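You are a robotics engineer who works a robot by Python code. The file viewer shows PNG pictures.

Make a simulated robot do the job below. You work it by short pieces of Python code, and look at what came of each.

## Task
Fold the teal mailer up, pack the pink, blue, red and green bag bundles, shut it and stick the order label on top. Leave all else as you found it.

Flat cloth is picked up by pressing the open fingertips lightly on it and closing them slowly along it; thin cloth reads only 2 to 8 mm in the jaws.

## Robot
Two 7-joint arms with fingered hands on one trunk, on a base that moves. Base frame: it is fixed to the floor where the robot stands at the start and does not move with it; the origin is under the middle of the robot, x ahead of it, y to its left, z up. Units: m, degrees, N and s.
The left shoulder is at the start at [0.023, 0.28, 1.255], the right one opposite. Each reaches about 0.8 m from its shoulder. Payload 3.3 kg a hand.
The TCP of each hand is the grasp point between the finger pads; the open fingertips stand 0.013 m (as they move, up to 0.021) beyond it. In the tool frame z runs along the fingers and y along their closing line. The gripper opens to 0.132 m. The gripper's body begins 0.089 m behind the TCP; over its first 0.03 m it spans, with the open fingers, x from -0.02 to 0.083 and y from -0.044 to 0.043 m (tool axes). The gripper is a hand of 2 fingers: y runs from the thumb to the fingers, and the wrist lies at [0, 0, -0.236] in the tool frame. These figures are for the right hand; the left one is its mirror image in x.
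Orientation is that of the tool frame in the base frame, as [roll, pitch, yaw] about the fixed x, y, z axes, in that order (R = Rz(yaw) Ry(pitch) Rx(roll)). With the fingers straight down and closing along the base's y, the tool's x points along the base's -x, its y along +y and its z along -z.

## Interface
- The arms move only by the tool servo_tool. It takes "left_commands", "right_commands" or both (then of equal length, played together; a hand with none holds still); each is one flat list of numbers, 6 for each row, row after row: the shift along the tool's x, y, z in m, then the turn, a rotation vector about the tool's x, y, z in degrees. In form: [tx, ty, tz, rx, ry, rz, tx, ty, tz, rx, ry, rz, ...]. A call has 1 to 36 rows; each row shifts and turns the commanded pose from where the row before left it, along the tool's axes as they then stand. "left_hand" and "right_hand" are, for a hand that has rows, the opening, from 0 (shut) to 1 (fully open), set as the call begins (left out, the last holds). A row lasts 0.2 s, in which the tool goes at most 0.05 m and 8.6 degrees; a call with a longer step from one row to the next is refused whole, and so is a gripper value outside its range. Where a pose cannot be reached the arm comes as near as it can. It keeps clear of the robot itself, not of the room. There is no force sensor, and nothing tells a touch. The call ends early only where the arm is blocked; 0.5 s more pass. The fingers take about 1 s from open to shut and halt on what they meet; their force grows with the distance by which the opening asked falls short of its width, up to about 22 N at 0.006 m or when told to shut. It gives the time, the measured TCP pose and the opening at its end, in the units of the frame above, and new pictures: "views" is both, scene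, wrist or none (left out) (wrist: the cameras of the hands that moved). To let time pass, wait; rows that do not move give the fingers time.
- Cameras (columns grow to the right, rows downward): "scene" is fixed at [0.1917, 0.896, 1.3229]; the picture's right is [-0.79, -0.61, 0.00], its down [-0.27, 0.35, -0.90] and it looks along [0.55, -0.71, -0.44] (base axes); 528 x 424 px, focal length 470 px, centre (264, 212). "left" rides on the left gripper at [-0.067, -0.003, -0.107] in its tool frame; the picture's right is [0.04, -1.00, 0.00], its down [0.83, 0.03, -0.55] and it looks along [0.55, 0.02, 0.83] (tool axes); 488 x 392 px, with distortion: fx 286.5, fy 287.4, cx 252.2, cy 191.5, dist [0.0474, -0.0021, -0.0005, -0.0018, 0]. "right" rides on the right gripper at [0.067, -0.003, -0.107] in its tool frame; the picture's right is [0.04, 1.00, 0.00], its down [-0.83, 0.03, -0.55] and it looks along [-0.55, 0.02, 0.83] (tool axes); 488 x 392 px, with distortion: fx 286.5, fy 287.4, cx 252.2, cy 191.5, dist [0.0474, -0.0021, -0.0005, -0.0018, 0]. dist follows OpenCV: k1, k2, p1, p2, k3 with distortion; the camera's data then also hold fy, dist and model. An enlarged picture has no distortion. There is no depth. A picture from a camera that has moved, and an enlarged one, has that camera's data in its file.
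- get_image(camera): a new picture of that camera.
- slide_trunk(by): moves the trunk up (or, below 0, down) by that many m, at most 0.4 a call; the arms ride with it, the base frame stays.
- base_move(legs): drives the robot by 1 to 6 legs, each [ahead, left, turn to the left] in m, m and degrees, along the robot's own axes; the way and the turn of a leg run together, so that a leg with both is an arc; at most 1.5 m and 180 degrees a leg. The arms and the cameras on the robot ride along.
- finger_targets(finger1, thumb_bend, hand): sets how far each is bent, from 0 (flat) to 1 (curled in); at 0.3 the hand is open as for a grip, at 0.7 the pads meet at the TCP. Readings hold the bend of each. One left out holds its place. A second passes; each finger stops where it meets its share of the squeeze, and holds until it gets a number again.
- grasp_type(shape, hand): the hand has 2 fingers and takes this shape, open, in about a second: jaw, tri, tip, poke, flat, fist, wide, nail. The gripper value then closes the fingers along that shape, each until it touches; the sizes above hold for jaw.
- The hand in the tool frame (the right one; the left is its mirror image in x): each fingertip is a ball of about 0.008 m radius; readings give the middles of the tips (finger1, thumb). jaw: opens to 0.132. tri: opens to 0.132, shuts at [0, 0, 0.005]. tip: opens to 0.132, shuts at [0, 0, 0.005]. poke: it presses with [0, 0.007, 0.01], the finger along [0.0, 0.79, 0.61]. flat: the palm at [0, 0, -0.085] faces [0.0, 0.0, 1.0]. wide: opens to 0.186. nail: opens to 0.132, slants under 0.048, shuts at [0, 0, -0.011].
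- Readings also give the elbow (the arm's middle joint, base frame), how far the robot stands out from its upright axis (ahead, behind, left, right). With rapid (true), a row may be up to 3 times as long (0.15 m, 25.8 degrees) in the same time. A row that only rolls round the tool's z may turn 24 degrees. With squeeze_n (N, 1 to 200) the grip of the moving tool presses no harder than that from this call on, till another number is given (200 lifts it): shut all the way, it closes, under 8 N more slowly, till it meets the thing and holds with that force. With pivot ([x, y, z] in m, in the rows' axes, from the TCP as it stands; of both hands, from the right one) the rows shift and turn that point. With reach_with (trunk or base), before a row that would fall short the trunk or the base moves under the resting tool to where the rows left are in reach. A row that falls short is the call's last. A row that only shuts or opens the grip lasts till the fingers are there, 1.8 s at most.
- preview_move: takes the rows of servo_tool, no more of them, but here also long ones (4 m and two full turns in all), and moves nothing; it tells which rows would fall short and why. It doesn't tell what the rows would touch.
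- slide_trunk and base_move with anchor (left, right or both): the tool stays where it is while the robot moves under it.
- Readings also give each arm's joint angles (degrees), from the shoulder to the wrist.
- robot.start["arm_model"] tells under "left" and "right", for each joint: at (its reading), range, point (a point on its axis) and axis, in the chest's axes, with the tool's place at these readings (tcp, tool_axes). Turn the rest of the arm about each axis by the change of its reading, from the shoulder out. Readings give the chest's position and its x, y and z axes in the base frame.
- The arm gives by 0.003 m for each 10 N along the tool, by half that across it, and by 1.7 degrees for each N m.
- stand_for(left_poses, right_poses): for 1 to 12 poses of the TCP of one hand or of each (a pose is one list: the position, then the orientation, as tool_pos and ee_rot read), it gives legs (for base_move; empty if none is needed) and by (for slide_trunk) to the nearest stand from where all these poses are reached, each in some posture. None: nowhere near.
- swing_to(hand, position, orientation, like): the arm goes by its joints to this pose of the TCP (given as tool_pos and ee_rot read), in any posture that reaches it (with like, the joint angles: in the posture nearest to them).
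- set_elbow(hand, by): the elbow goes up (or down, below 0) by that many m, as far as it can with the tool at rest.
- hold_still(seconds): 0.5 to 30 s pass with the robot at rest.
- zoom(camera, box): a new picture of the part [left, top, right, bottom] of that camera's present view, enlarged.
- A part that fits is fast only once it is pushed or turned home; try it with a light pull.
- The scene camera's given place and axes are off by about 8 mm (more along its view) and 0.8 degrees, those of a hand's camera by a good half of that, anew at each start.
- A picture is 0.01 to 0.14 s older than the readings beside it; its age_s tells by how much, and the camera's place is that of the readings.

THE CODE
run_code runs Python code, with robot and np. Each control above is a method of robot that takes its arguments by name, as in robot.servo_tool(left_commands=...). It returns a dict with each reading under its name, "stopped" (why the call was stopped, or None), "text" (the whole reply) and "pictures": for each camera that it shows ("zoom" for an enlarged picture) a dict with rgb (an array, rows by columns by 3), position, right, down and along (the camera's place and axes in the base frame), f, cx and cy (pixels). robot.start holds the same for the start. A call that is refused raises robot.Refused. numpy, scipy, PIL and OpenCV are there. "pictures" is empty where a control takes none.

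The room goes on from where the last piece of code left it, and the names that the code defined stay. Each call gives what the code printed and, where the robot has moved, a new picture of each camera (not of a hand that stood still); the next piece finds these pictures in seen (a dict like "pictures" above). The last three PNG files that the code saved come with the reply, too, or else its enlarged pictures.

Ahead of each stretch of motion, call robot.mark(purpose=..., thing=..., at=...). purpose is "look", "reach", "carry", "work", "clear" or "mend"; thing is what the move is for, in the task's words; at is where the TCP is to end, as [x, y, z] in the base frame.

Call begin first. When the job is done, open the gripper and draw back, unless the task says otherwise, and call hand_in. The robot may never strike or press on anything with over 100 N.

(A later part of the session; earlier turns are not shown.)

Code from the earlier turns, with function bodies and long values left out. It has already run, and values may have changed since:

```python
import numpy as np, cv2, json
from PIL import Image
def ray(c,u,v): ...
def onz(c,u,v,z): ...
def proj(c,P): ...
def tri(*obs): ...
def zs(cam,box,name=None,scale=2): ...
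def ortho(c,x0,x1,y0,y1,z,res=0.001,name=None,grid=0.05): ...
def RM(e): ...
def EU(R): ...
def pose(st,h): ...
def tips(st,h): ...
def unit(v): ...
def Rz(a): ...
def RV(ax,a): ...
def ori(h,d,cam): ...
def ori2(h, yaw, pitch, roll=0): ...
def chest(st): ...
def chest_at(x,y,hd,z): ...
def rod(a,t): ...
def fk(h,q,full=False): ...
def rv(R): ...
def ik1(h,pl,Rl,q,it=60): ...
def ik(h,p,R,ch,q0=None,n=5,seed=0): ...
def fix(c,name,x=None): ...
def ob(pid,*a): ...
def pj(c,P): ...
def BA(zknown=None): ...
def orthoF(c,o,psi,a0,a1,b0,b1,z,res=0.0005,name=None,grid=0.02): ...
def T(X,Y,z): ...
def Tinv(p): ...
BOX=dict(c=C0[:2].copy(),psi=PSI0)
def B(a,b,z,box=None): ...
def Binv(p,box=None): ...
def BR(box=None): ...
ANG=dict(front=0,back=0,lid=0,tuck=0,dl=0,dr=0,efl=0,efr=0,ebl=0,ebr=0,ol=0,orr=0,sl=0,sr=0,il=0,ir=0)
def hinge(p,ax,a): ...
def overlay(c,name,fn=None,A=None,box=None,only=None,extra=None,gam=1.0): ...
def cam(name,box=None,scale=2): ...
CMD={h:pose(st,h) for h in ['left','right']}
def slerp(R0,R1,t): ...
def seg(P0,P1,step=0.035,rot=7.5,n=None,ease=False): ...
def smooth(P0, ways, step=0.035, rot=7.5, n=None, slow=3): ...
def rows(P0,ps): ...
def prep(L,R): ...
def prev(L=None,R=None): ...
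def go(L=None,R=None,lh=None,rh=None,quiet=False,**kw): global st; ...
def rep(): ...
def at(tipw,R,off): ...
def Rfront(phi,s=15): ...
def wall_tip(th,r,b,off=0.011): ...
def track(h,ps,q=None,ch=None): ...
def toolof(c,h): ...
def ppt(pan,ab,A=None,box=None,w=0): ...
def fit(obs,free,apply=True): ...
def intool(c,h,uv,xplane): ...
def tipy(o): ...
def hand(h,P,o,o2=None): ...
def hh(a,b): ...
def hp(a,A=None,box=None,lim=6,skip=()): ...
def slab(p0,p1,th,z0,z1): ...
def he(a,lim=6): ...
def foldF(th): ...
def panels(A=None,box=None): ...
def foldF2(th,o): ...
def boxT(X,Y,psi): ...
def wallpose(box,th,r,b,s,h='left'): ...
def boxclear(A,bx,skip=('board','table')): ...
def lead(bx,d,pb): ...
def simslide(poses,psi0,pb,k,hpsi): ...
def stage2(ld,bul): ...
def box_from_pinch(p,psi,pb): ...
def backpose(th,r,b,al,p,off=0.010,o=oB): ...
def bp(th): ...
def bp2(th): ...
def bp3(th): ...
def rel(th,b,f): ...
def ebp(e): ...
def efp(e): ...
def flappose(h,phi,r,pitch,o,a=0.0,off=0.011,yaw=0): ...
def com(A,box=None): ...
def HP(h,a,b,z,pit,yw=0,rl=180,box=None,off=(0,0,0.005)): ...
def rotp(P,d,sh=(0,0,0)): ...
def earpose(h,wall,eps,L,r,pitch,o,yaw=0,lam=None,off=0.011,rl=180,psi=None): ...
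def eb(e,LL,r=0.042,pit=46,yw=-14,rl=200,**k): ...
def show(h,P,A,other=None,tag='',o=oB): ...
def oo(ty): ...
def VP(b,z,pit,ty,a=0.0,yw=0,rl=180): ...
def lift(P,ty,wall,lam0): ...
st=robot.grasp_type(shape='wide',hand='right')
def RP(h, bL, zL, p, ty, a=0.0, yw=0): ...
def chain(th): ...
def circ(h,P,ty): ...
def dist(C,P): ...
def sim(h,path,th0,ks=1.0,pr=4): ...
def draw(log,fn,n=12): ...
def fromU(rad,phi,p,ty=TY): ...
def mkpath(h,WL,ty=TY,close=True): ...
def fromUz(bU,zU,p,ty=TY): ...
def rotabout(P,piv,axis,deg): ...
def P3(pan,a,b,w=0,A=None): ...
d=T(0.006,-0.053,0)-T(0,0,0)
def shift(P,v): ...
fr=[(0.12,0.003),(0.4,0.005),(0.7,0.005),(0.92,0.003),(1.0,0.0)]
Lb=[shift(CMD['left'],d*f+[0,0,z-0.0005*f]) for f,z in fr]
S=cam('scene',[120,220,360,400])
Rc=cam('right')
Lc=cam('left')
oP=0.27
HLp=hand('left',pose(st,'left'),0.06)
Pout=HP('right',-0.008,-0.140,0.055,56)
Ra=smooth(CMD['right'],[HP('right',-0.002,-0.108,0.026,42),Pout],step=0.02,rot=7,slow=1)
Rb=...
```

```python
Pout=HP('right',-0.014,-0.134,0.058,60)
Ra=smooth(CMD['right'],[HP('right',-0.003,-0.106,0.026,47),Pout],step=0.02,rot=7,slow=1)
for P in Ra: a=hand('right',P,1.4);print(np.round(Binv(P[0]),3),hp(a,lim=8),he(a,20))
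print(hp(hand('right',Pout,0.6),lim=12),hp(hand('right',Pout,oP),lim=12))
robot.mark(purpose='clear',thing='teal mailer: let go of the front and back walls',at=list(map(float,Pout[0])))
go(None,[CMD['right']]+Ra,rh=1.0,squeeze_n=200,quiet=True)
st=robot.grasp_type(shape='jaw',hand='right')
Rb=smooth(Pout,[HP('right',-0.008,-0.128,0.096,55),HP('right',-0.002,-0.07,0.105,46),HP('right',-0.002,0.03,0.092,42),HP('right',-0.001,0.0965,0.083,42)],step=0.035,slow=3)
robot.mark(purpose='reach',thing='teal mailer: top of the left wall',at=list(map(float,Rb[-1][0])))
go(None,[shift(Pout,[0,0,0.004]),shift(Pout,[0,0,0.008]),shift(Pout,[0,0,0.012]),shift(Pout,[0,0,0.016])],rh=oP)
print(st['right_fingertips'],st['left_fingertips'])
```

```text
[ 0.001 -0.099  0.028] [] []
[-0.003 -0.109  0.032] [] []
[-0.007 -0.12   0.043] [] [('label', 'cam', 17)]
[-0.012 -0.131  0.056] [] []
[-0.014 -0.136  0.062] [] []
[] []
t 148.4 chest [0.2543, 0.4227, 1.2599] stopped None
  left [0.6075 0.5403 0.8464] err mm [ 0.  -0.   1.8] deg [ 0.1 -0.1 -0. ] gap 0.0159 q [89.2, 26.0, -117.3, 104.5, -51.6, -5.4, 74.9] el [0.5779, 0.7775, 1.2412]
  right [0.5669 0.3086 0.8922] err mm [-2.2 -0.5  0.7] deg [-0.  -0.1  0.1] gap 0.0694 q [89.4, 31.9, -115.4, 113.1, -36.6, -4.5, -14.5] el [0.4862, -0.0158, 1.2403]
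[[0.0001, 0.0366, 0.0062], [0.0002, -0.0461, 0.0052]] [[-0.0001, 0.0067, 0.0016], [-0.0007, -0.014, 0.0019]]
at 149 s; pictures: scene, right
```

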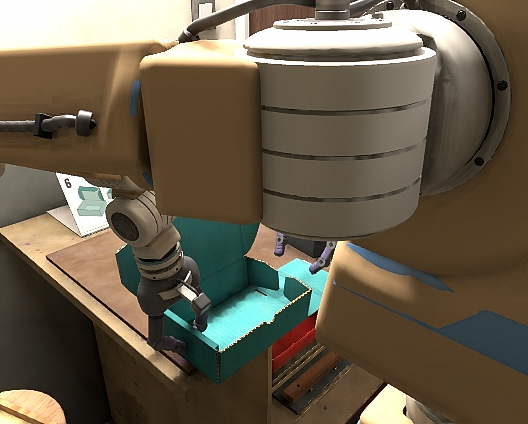

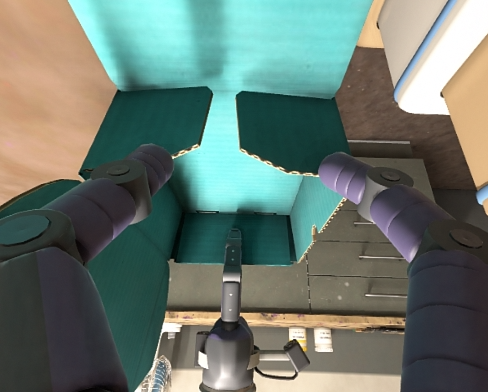

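```python
Rb=smooth(CMD['right'],[HP('right',-0.012,-0.12,0.102,54),HP('right',-0.008,-0.07,0.105,46),HP('right',-0.004,0.03,0.092,42),HP('right',-0.0,0.0965,0.083,42)],step=0.028,slow=3)
go(None,Rb)
print(st['right_fingertips'],[np.round(Binv(t),4) for t in tips(st,'right')])
ANG.update(front=88,back=87)
S=cam('scene',[120,220,360,400]);overlay(S,'scene','a.png',gam=0.7);Rc=cam('right');overlay(Rc,'right','c.png',gam=0.6);Lc=cam('left');overlay(Lc,'left','b.png',gam=0.6)
```

```text
t 151.4 chest [0.254, 0.4233, 1.2577] stopped None
  left [0.6075 0.5402 0.846 ] err mm [ 0.  -0.1  1.4] deg [-0.  -0.1 -0. ] gap 0.0159 q [89.5, 26.0, -117.1, 104.9, -51.7, -5.3, 75.2] el [0.5784, 0.7743, 1.2408]
  right [0.607  0.537  0.9014] err mm [-1.   1.5  1.9] deg [-0.1 -0.1  0.4] gap 0.0351 q [76.1, 2.2, -106.8, 83.8, -23.8, -2.8, -14.9] el [0.5218, 0.1301, 1.1789]
[[-0.0002, 0.0258, 0.0054], [-0.0001, -0.0256, 0.0055]] [array([-0.027 ,  0.0981,  0.0847]), array([0.0244, 0.0985, 0.0846])]
at 151 s; pictures: scene, right, a.png, c.png, b.png
```

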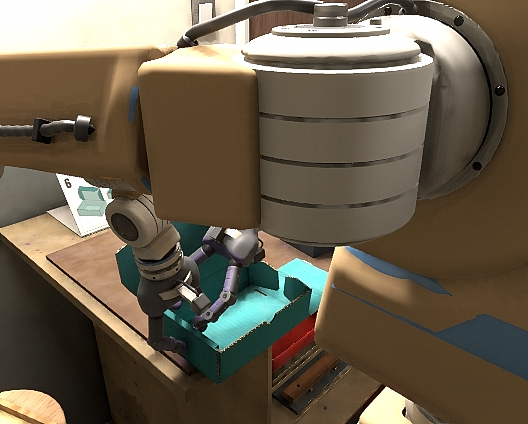

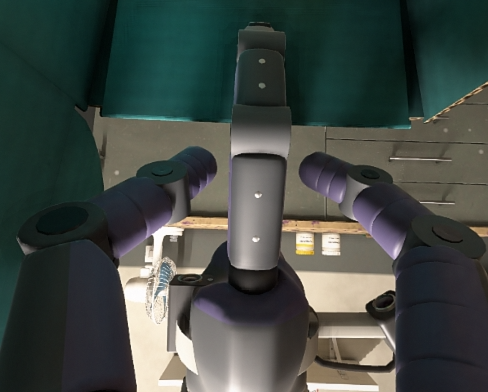

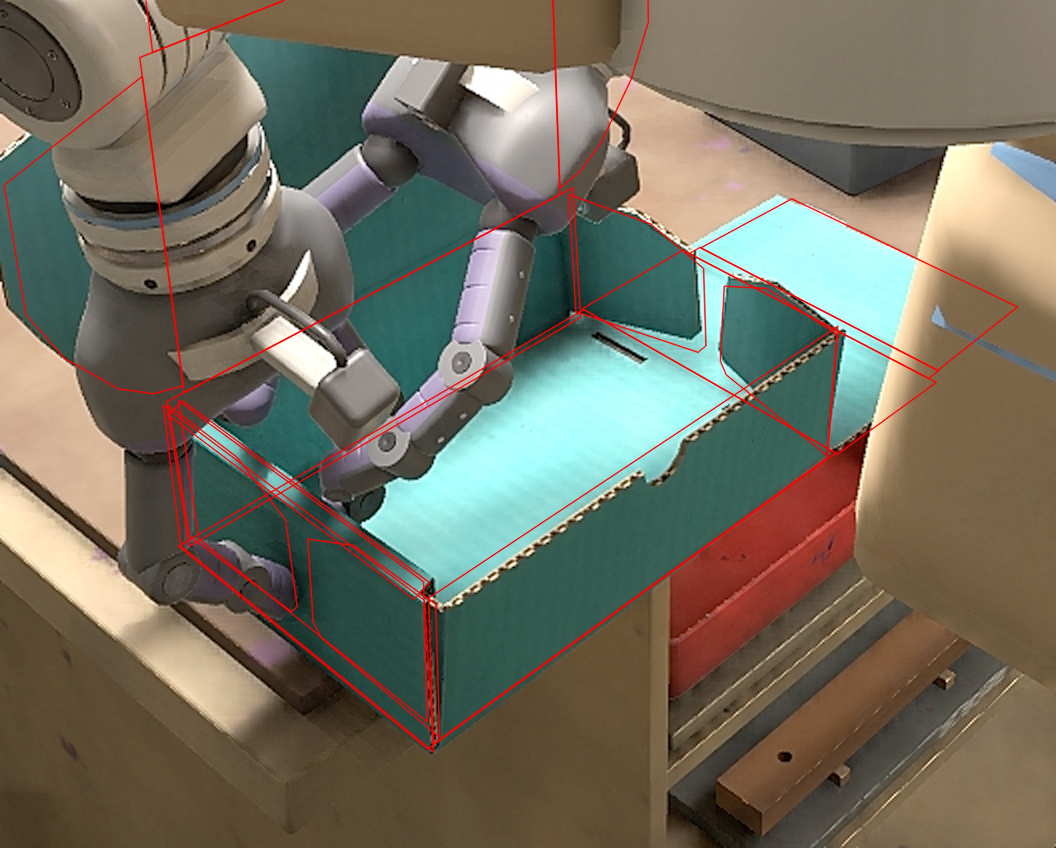

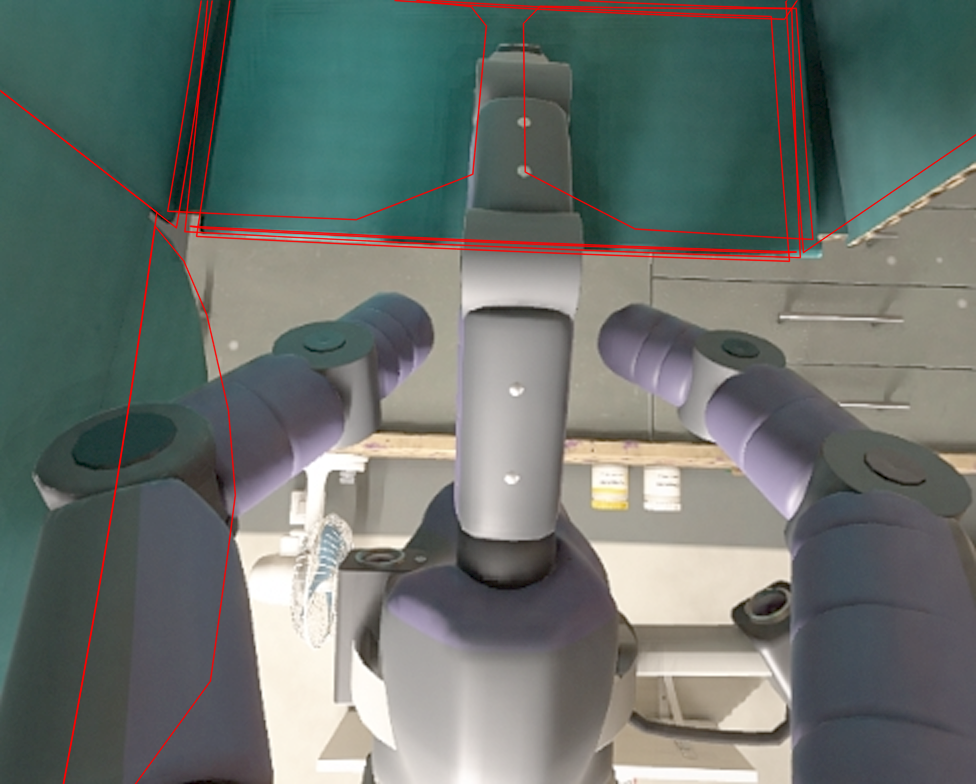

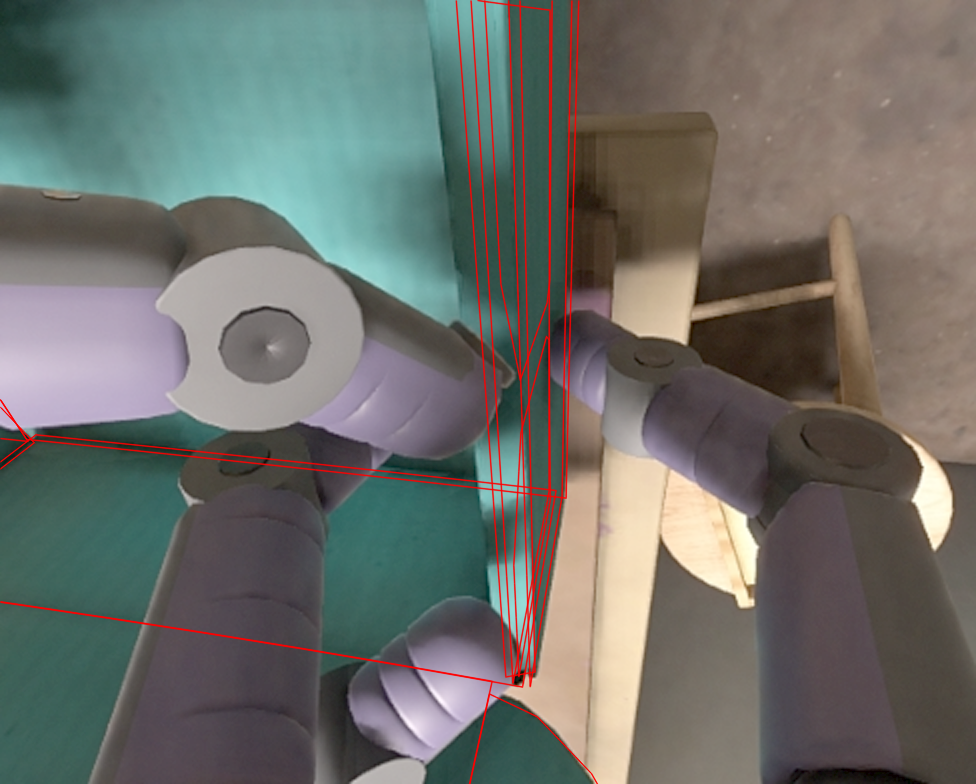

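```python
Pp=HP('right',0.0,0.0942,0.0655,42)
robot.mark(purpose='work',thing='teal mailer: press the left wall top down, tabs into the slots',at=list(map(float,Pp[0])))
go(None,[HP('right',0.0,0.0945,z,42) for z in (0.077,0.073,0.069)]+[Pp])
print(st['text'][:200]);print([l for l in st['text'].split('\n') if 'lick' in l or 'ound' in l])
print(st['right_fingertips'],[np.round(Binv(t),4) for t in tips(st,'right')])
Z=cam('scene',[190,320,250,385]);Image.fromarray((255*(Z['rgb']/255.)**0.6).astype(np.uint8)).save('a.png')
Rc=cam('right');Image.fromarray((255*(Rc['rgb']/255.)**0.5).astype(np.uint8)).save('b.png')
Lc=cam('left');Image.fromarray((255*(Lc['rgb']/255.)**0.5).astype(np.uint8)).save('c.png')
```

```text
t 152.7 chest [0.253, 0.4222, 1.2572] stopped None
  left [0.6083 0.5405 0.8466] err mm [0.8 0.2 2. ] deg [-0.  -0.2 -0. ] gap 0.0159 q [89.4, 26.0, -117.1, 104.6, -51.7, -5.2, 75.1] el [0.5784, 0.7743, 1.2408]
  right [0.6055 0.5357 0.8904] err mm [-2.2  2.5  8.4] deg [ 0.6 -0.7  0.2] gap 0.0366 q [74.2, 2.3, -107.7, 82.3, -21.7, -2.5, -17.3] el [0.5162, 0.1278, 1.1681]
clock: 152.7
left_tool_pos: [0.6083, 0.5405, 0.8466]
left_ee_rot: [168.0, -0.2, -6.3]
left_finger_gap: 0.0159
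left_shape: jaw
left_bend: [0.71, 0.65]
left_fingertips: [[-0.0002, 0.0068, 0.0011], [-0.0
[]
[[0.0004, 0.025, 0.0057], [-0.0004, -0.0257, 0.004]] [array([-0.0274,  0.0967,  0.0729]), array([0.0232, 0.0961, 0.0751])]
at 153 s; pictures: scene, right, a.png, b.png, c.png
```

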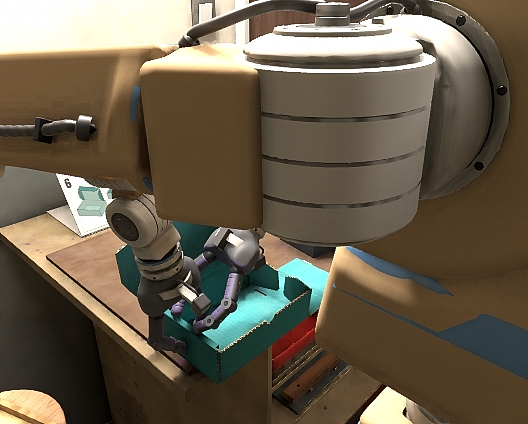

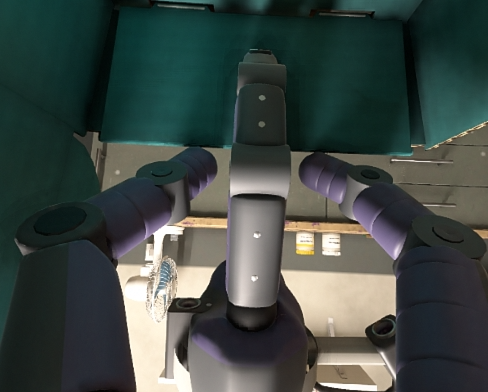

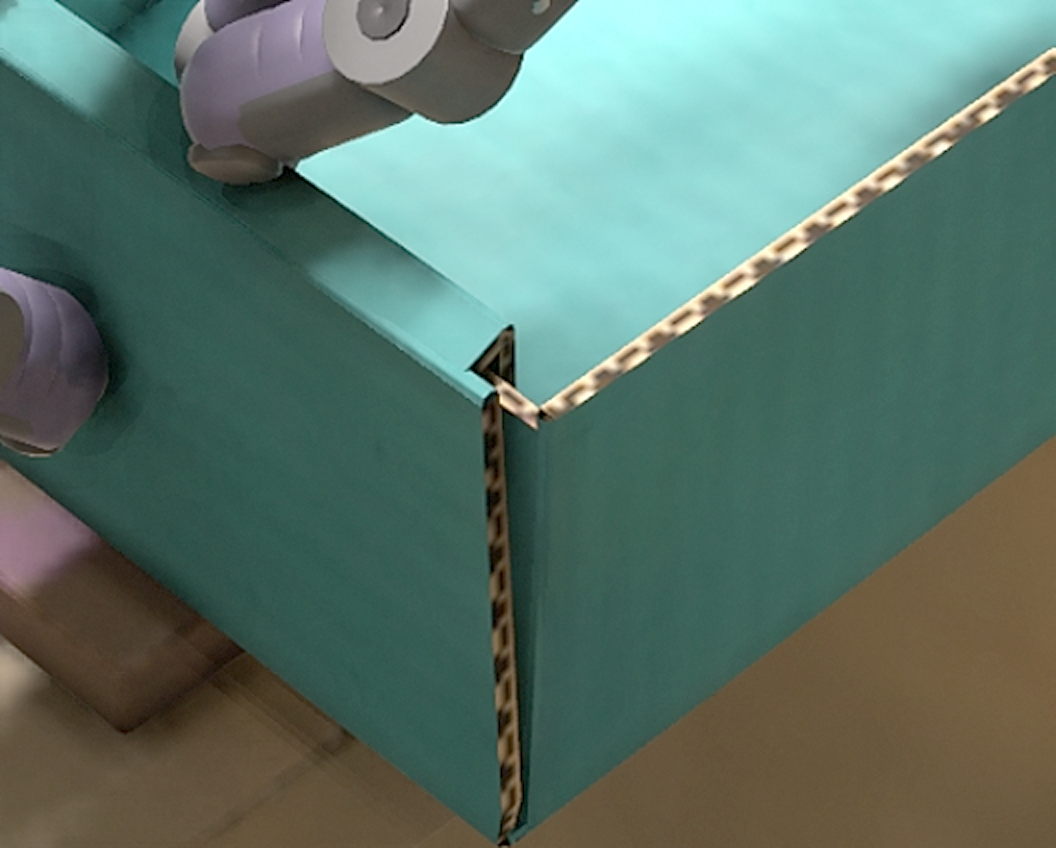

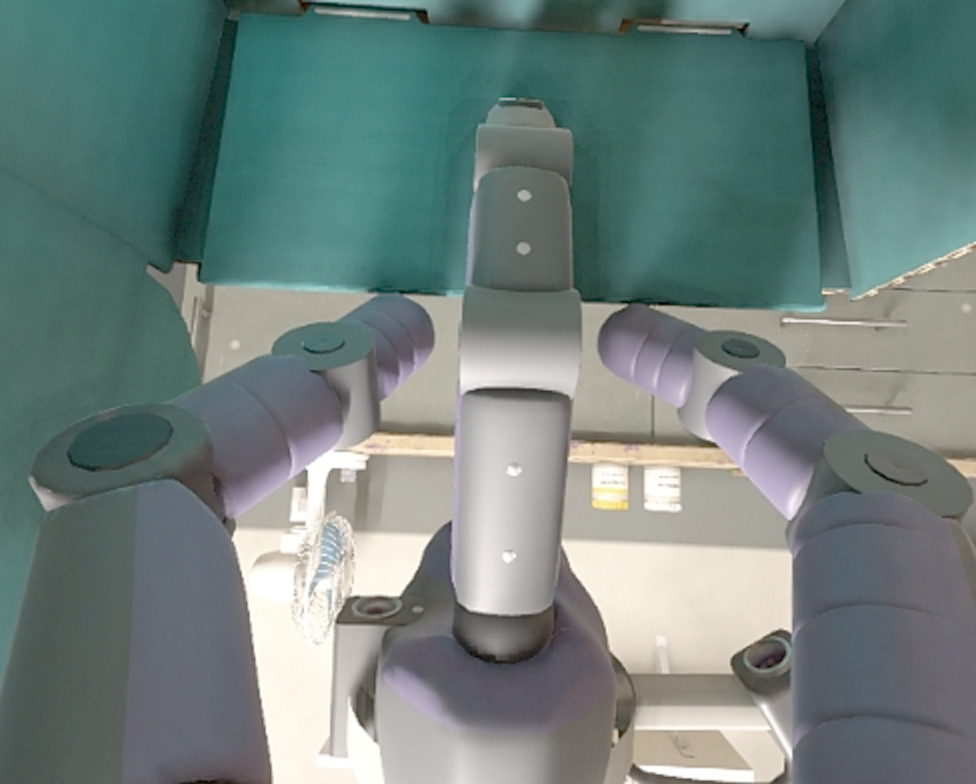

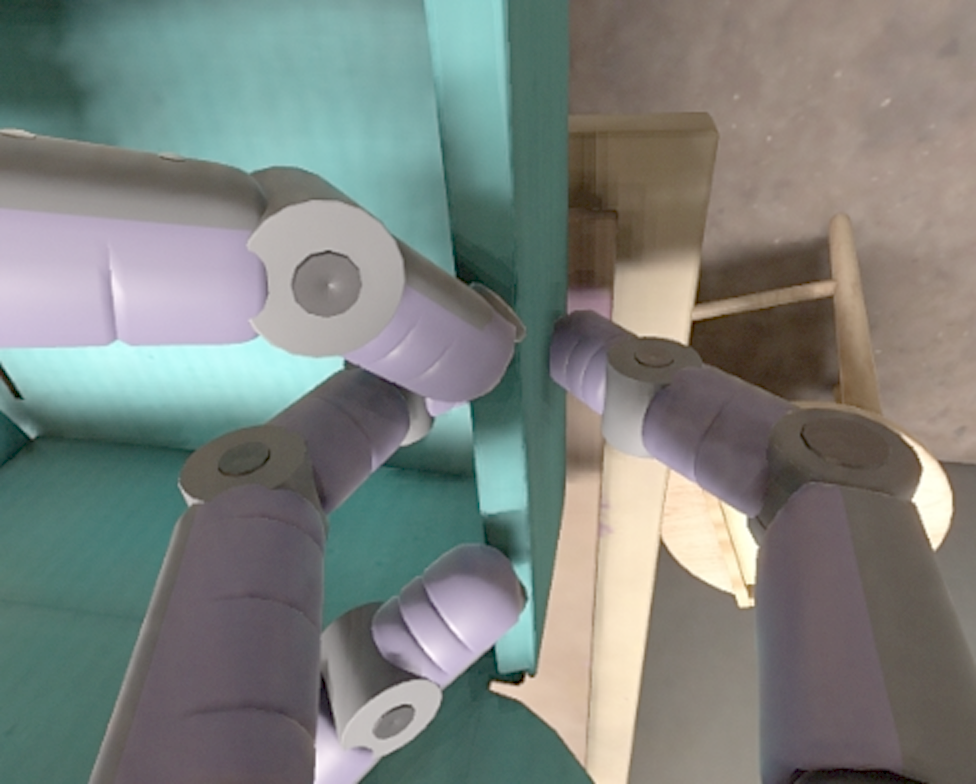

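```python
def sv(c,fn,g=0.5,m=255.): Image.fromarray((255*np.clip(c['rgb']/m,0,1)**g).astype(np.uint8)).save(fn)
Za=cam('right',[135,0,235,40]);sv(Za,'a.png',0.6,130.);Zb=cam('right',[295,0,395,50]);sv(Zb,'b.png',0.6,130.)
print(Za['f'],Binv(Za['position']))
```

```text
2858.0 [ 0.001  -0.0307  0.0975]
at 153 s; pictures: a.png, b.png
```

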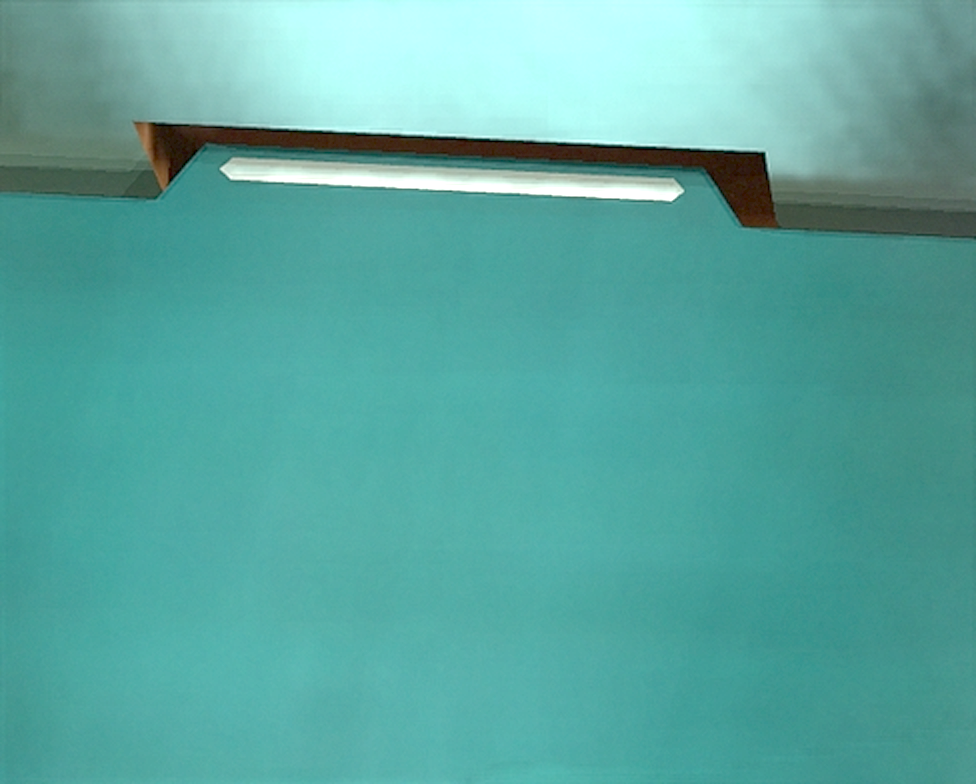

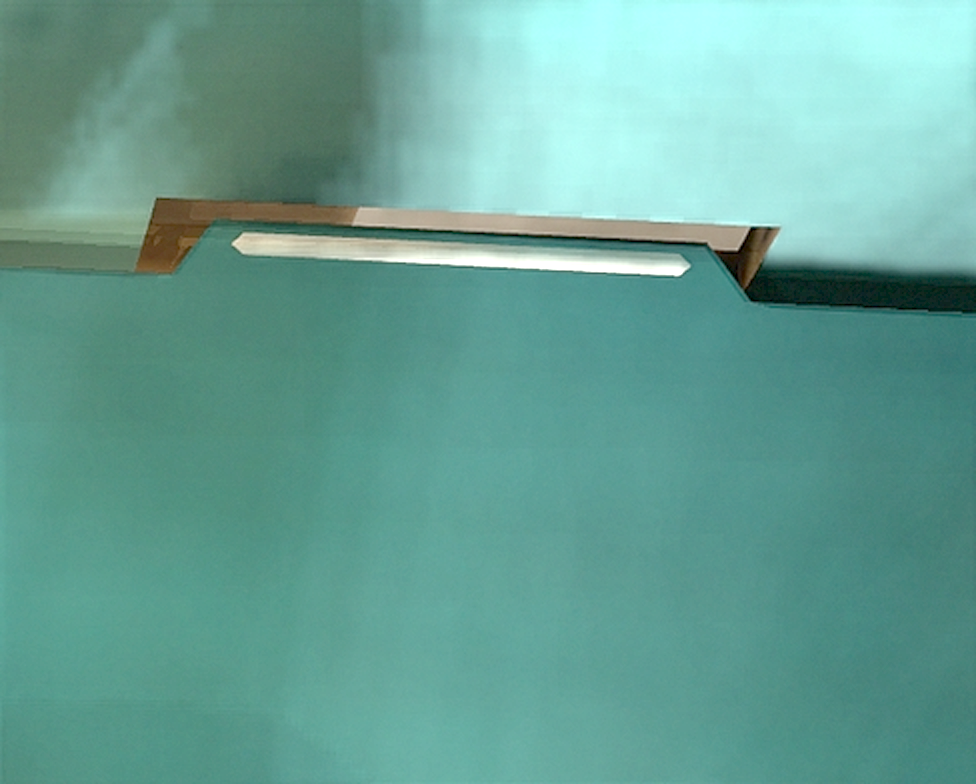

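```python
Pp=HP('right',0.0,0.0942,0.0625,42)
go([CMD['left']],[CMD['right'],HP('right',0.0,0.0942,0.064,42),Pp],squeeze_n=9)
print([l for l in st['text'].split('\n') if 'lick' in l or 'ound' in l])
print(st['left_fingertips'],[np.round(Binv(t),4) for t in tips(st,'right')])
Z=cam('scene',[190,320,250,385]);sv(Z,'a.png',0.6)
Za=cam('right',[135,0,235,40]);sv(Za,'b.png',0.6,130.)
```

```text
t 153.7 chest [0.2526, 0.4219, 1.2572] stopped None
  left [0.6082 0.5402 0.8461] err mm [ 0.7 -0.1  1.5] deg [-0.  -0.1  0.1] gap 0.0161 q [89.4, 26.0, -117.2, 104.5, -51.6, -5.2, 74.9] el [0.582, 0.779, 1.2421]
  right [0.606  0.5362 0.8902] err mm [-1.7  3.  11.2] deg [ 0.9 -0.5  0.4] gap 0.0349 q [74.0, 2.3, -107.7, 82.0, -21.5, -2.2, -17.6] el [0.5185, 0.1262, 1.166]
[]
[[-0.0002, 0.0068, 0.0011], [0.0003, -0.0149, 0.0031]] [array([-0.0286,  0.097 ,  0.0743]), array([0.0237, 0.0967, 0.0748])]
at 154 s; pictures: scene, a.png, b.png
```

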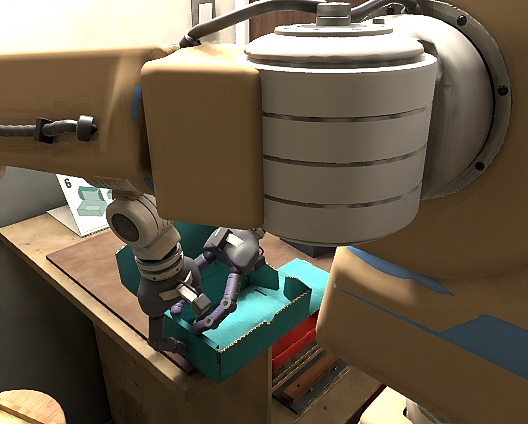

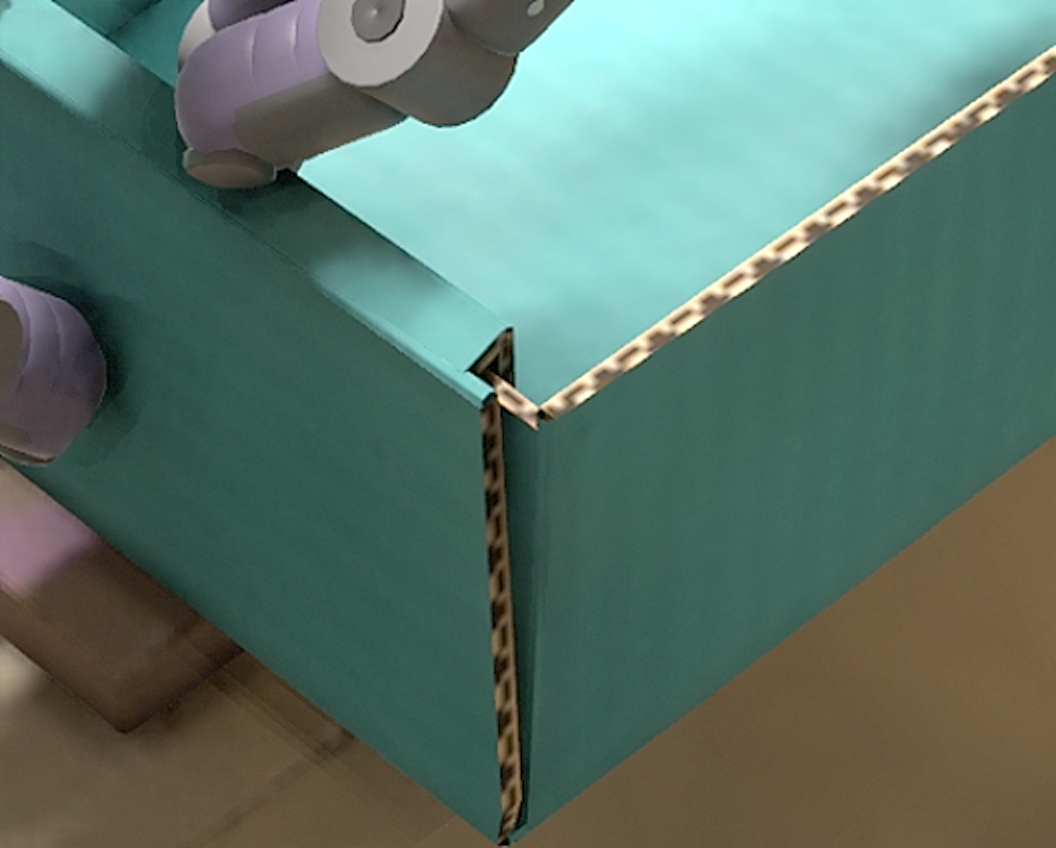

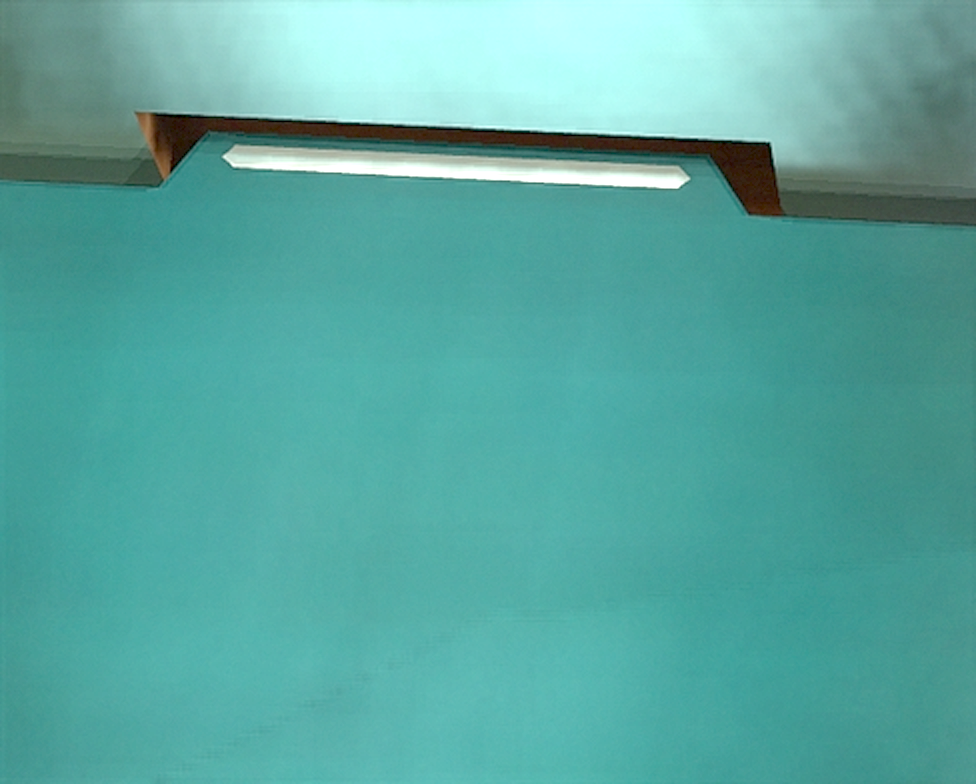

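```python
ANG.update(front=83,back=83)
Pout=HP('right',-0.012,-0.136,0.060,60)
Ra=smooth(CMD['right'],[HP('right',0.0,0.09,0.086,42),HP('right',-0.002,0.03,0.094,42),HP('right',-0.003,-0.07,0.106,47),HP('right',-0.010,-0.132,0.098,57),Pout],step=0.035,slow=2)
for P in Ra: a=hand('right',P,oP);print(np.round(Binv(P[0]),3),hp(a,lim=5),he(a,15))
PV=HP('right',0.002,-0.083,0.030,34,off=(0,0,0))
Rv=smooth(Pout,[HP('right',-0.002,-0.108,0.028,48),PV],step=0.016,rot=7,slow=2)
for P in [Pout]+Rv: a=hand('right',P,1.4);print(np.round(Binv(P[0]),3),hp(a,lim=6),he(a,15))
```

```text
[-0.001  0.07   0.091] [] []
[-0.002  0.036  0.096] [] []
[-0.002  0.003  0.1  ] [] []
[-0.003 -0.031  0.104] [] []
[-0.003 -0.065  0.108] [] []
[-0.006 -0.099  0.107] [] []
[-0.01  -0.13   0.096] [] []
[-0.011 -0.137  0.076] [] []
[-0.012 -0.138  0.064] [] []
[-0.012 -0.138  0.064] [] []
[-0.009 -0.129  0.053] [] []
[-0.005 -0.12   0.043] [] []
[-0.002 -0.109  0.034] [] []
[ 0.    -0.096  0.031] [] []
[ 0.001 -0.087  0.03 ] [] []
[ 0.002 -0.083  0.03 ] [('front', 'f1 l2', 6), ('efr', 'f1 l1', 6)] []
at 154 s; pictures: none, as the robot has not moved
```

```python
robot.mark(purpose='mend',thing='teal mailer: hold the front and back walls upright again',at=list(map(float,PV[0])))
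go(None,[HP('right',0.0,0.0942,0.08,42)]+Ra,quiet=True)
st=robot.grasp_type(shape='wide',hand='right')
go(None,Rv,rh=1.0,quiet=True)
go(None,[PV],rh=0.77,squeeze_n=14)
print([np.round(Binv(t),4) for t in tips(st,'right')],[np.round(Binv(t),4) for t in tips(st,'left')])
ANG.update(front=91,back=91)
Z=cam('scene',[190,320,250,385]);sv(Z,'a.png',0.6)
Rc=cam('right');overlay(Rc,'right','b.png',gam=0.6)
Z3=cam('right',[215,130,325,250]);sv(Z3,'c.png')
```

```text
t 160.5 chest [0.2542, 0.4222, 1.2608] stopped None
  left [0.6075 0.5385 0.8448] err mm [ 0.  -1.8  0.2] deg [ 0.1 -0.1  0.1] gap 0.0156 q [89.0, 26.0, -117.4, 104.4, -51.3, -5.5, 74.7] el [0.5781, 0.7781, 1.2415]
  right [0.59   0.3585 0.8453] err mm [-0.8 -2.   2.1] deg [0.3 0.1 0.1] gap 0.1592 q [66.0, 33.3, -112.4, 91.7, -8.8, 13.1, -37.5] el [0.4568, -0.02, 1.1417]
[array([-0.0818, -0.0865,  0.033 ]), array([ 0.0872, -0.0866,  0.0339])] [array([-0.0009,  0.0879,  0.0321]), array([-0.0016,  0.1095,  0.0257])]
at 161 s; pictures: scene, right, a.png, b.png, c.png
```

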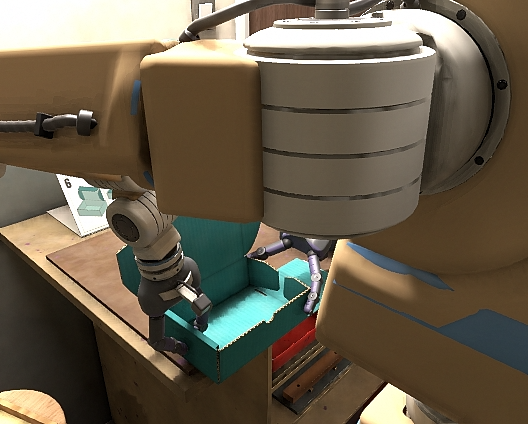

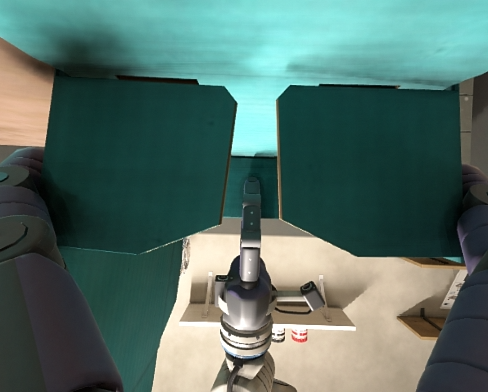

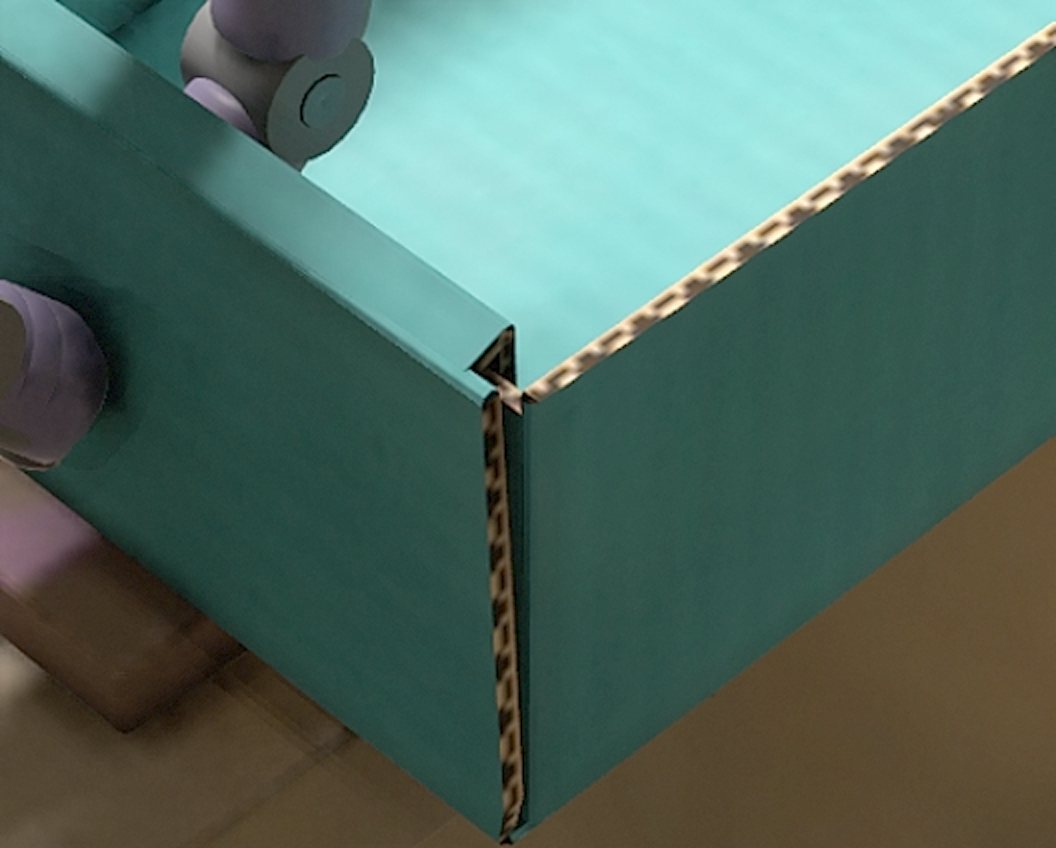

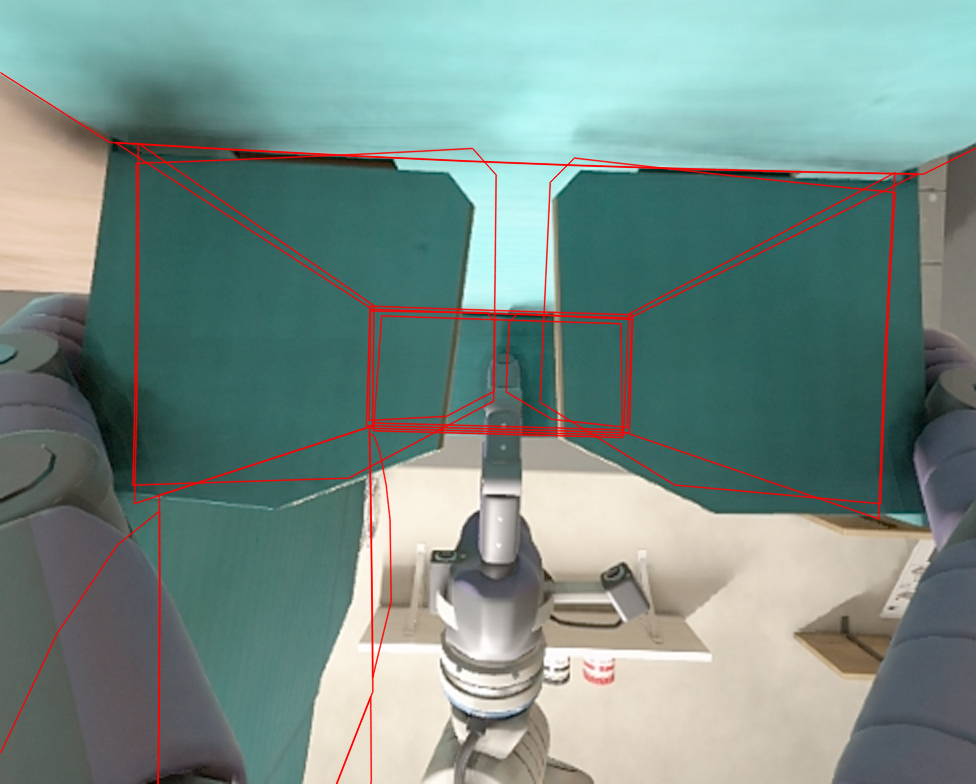

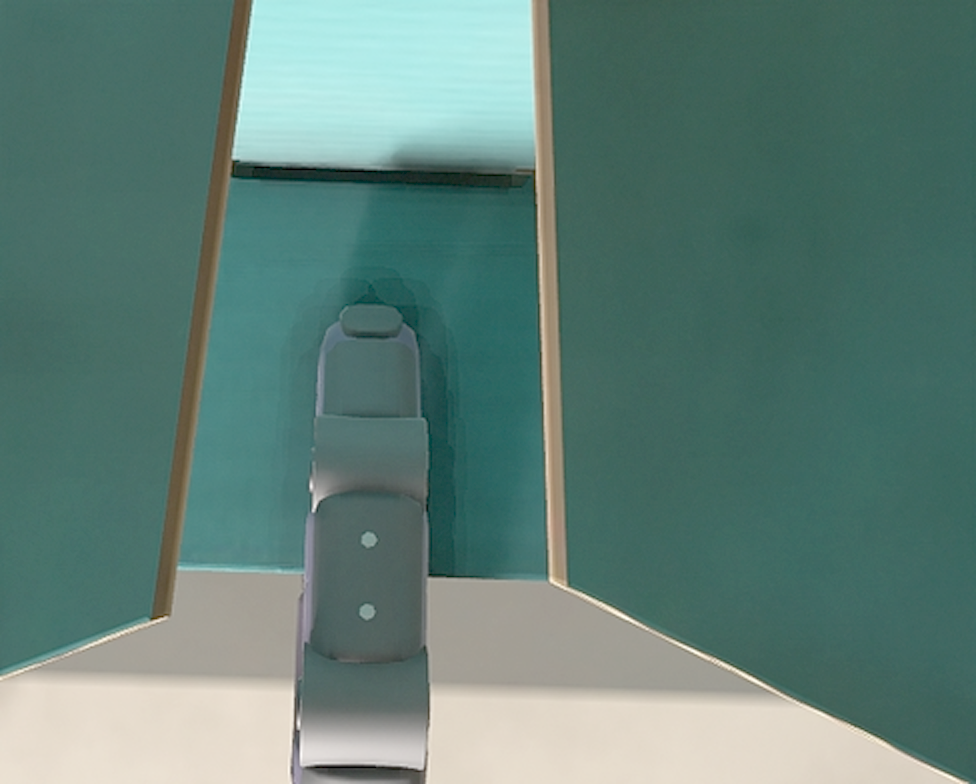

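```python
PV=shift(PV,BR()@[-0.001,0,0])
go(None,[PV,PV],rh=0.70,squeeze_n=14)
print([np.round(Binv(t),4) for t in tips(st,'right')],[np.round(Binv(t),4) for t in tips(st,'left')])
Z=cam('scene',[190,320,250,385]);sv(Z,'a.png',0.6)
Rc=cam('right');overlay(Rc,'right','b.png',gam=0.6)
Z3=cam('right',[215,130,325,250]);sv(Z3,'c.png')
```

```text
t 161.5 chest [0.2543, 0.4222, 1.2608] stopped None
  left [0.6075 0.5385 0.8447] err mm [ 0.  -1.8  0.1] deg [ 0.1 -0.1  0.1] gap 0.015 q [89.0, 26.0, -117.4, 104.4, -51.3, -5.5, 74.7] el [0.5781, 0.7781, 1.2415]
  right [0.5898 0.3583 0.8452] err mm [-0.  -2.4  2. ] deg [ 0.3  0.  -0.1] gap 0.1585 q [65.9, 33.4, -112.4, 91.9, -8.6, 12.9, -37.6] el [0.4583, -0.0204, 1.1451]
[array([-0.0809, -0.0862,  0.0328]), array([ 0.0868, -0.0874,  0.033 ])] [array([-0.0006,  0.0872,  0.0315]), array([-0.0016,  0.1095,  0.0256])]
at 162 s; pictures: scene, a.png, b.png, c.png
```

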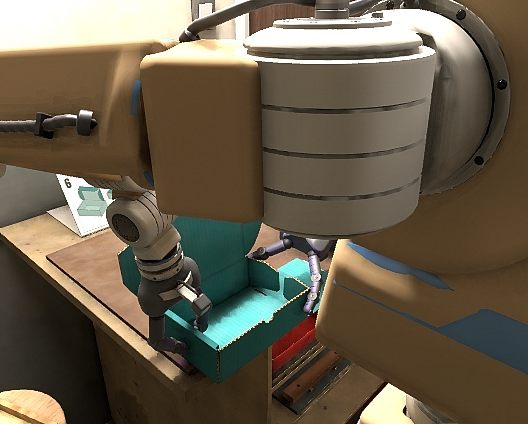

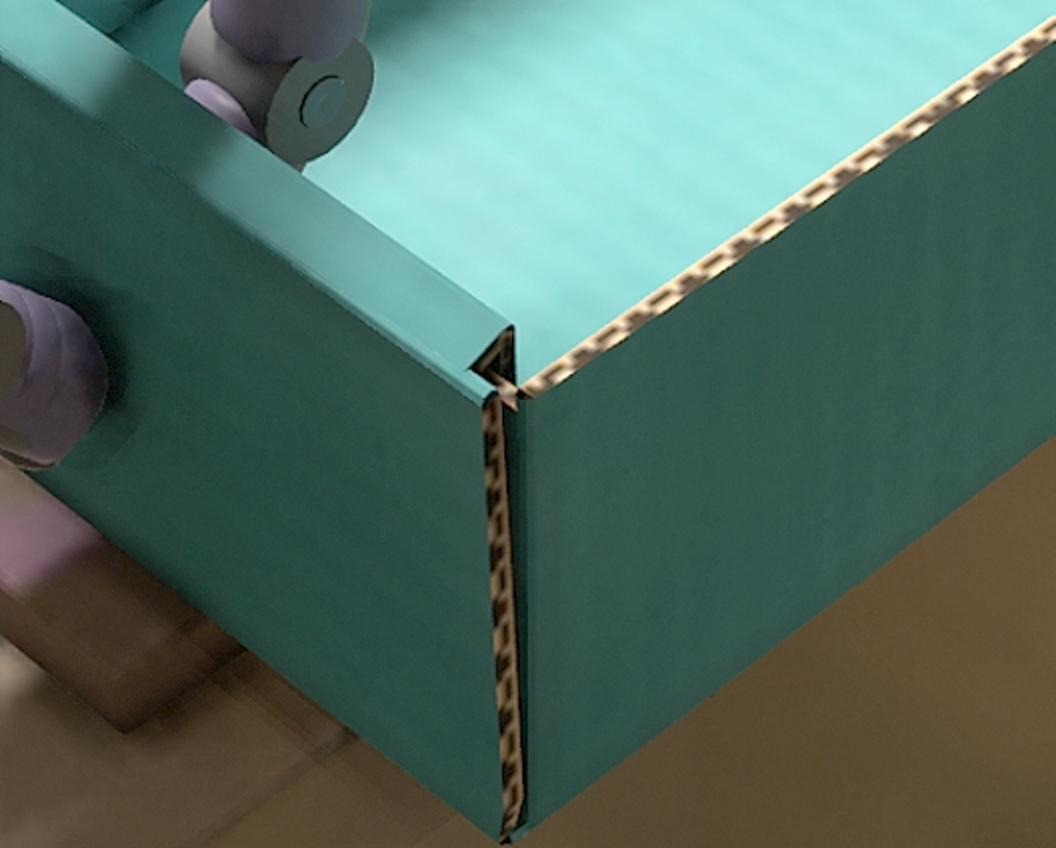

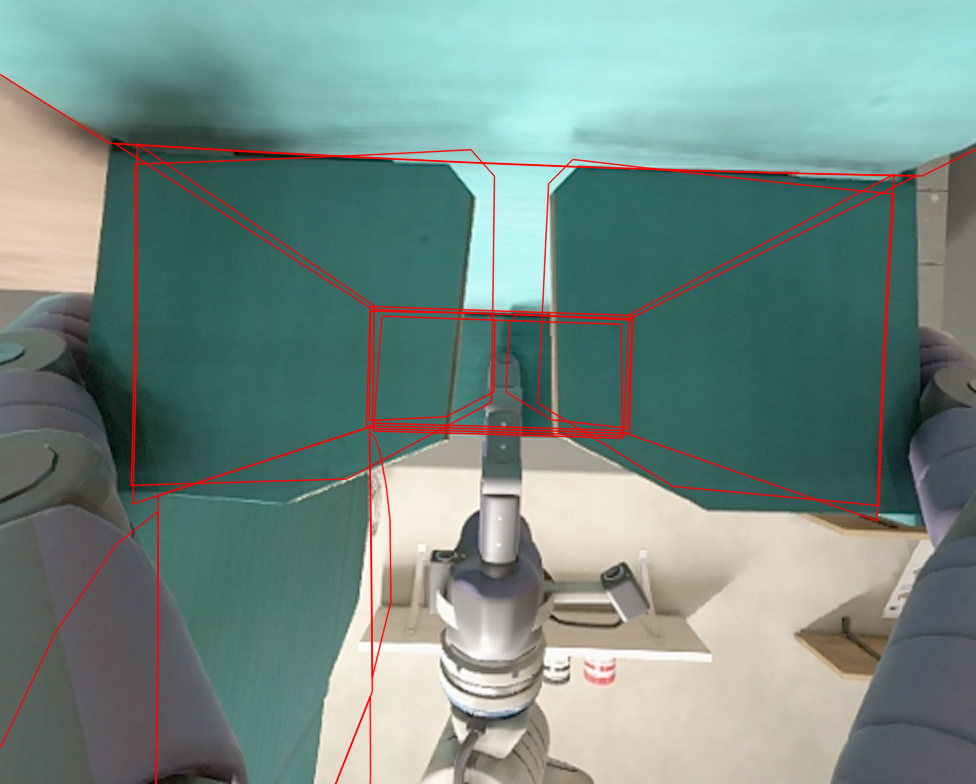

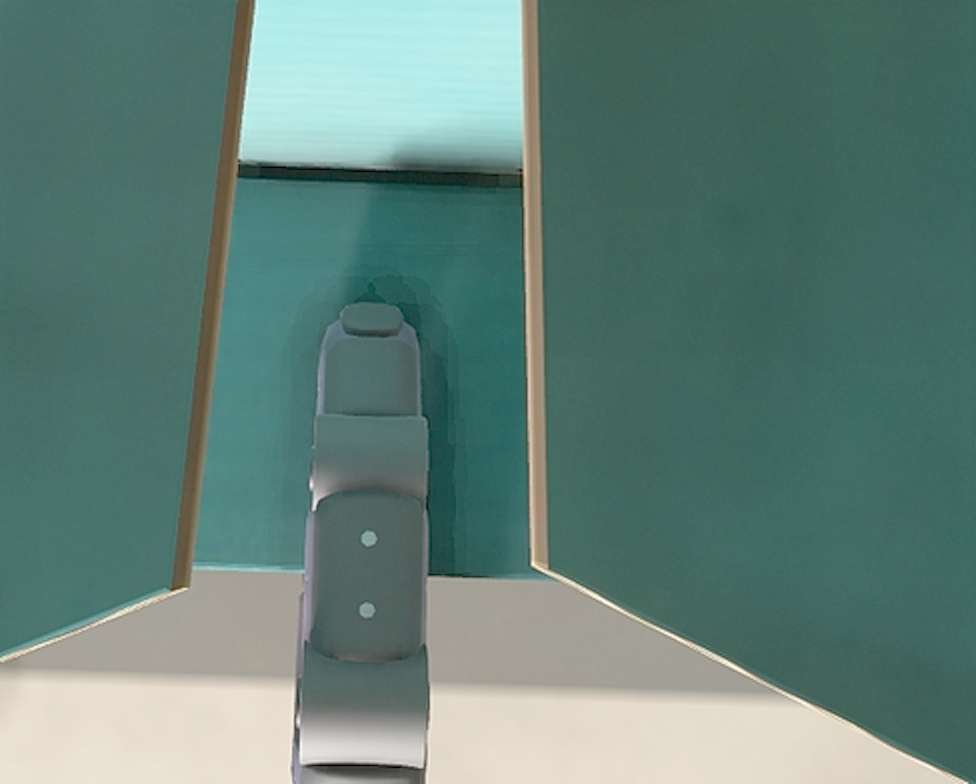

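```python
go([CMD['left']]*2,[PV,PV],lh=0.135,rh=0.74,squeeze_n=16)
print(st['left_fingertips'],[np.round(Binv(t),4) for t in tips(st,'right')],[np.round(Binv(t),4) for t in tips(st,'left')])
Z=cam('scene',[190,320,250,385]);sv(Z,'a.png',0.6)
Rc=cam('right');overlay(Rc,'right','b.png',gam=0.6)
Z3=cam('right',[215,130,325,250]);sv(Z3,'c.png')
```

```text
t 162.3 chest [0.2542, 0.4211, 1.2615] stopped None
  left [0.6067 0.5376 0.844 ] err mm [-0.8 -2.7 -0.6] deg [ 0.1 -0.   0.1] gap 0.0174 q [88.8, 26.0, -117.4, 104.3, -51.2, -5.5, 74.6] el [0.5768, 0.7772, 1.2403]
  right [0.5898 0.3585 0.8451] err mm [-0.  -2.2  1.9] deg [ 0.3  0.  -0.1] gap 0.1595 q [65.9, 33.4, -112.4, 92.0, -8.6, 12.7, -37.6] el [0.4583, -0.0204, 1.1451]
[[0.0, 0.0088, 0.0023], [0.0005, -0.0163, 0.0036]] [array([-0.0809, -0.086 ,  0.0327]), array([ 0.0868, -0.0872,  0.0329])] [array([-0.0015,  0.0856,  0.0304]), array([-0.001 ,  0.1099,  0.0239])]
at 162 s; pictures: scene, a.png, b.png, c.png
```

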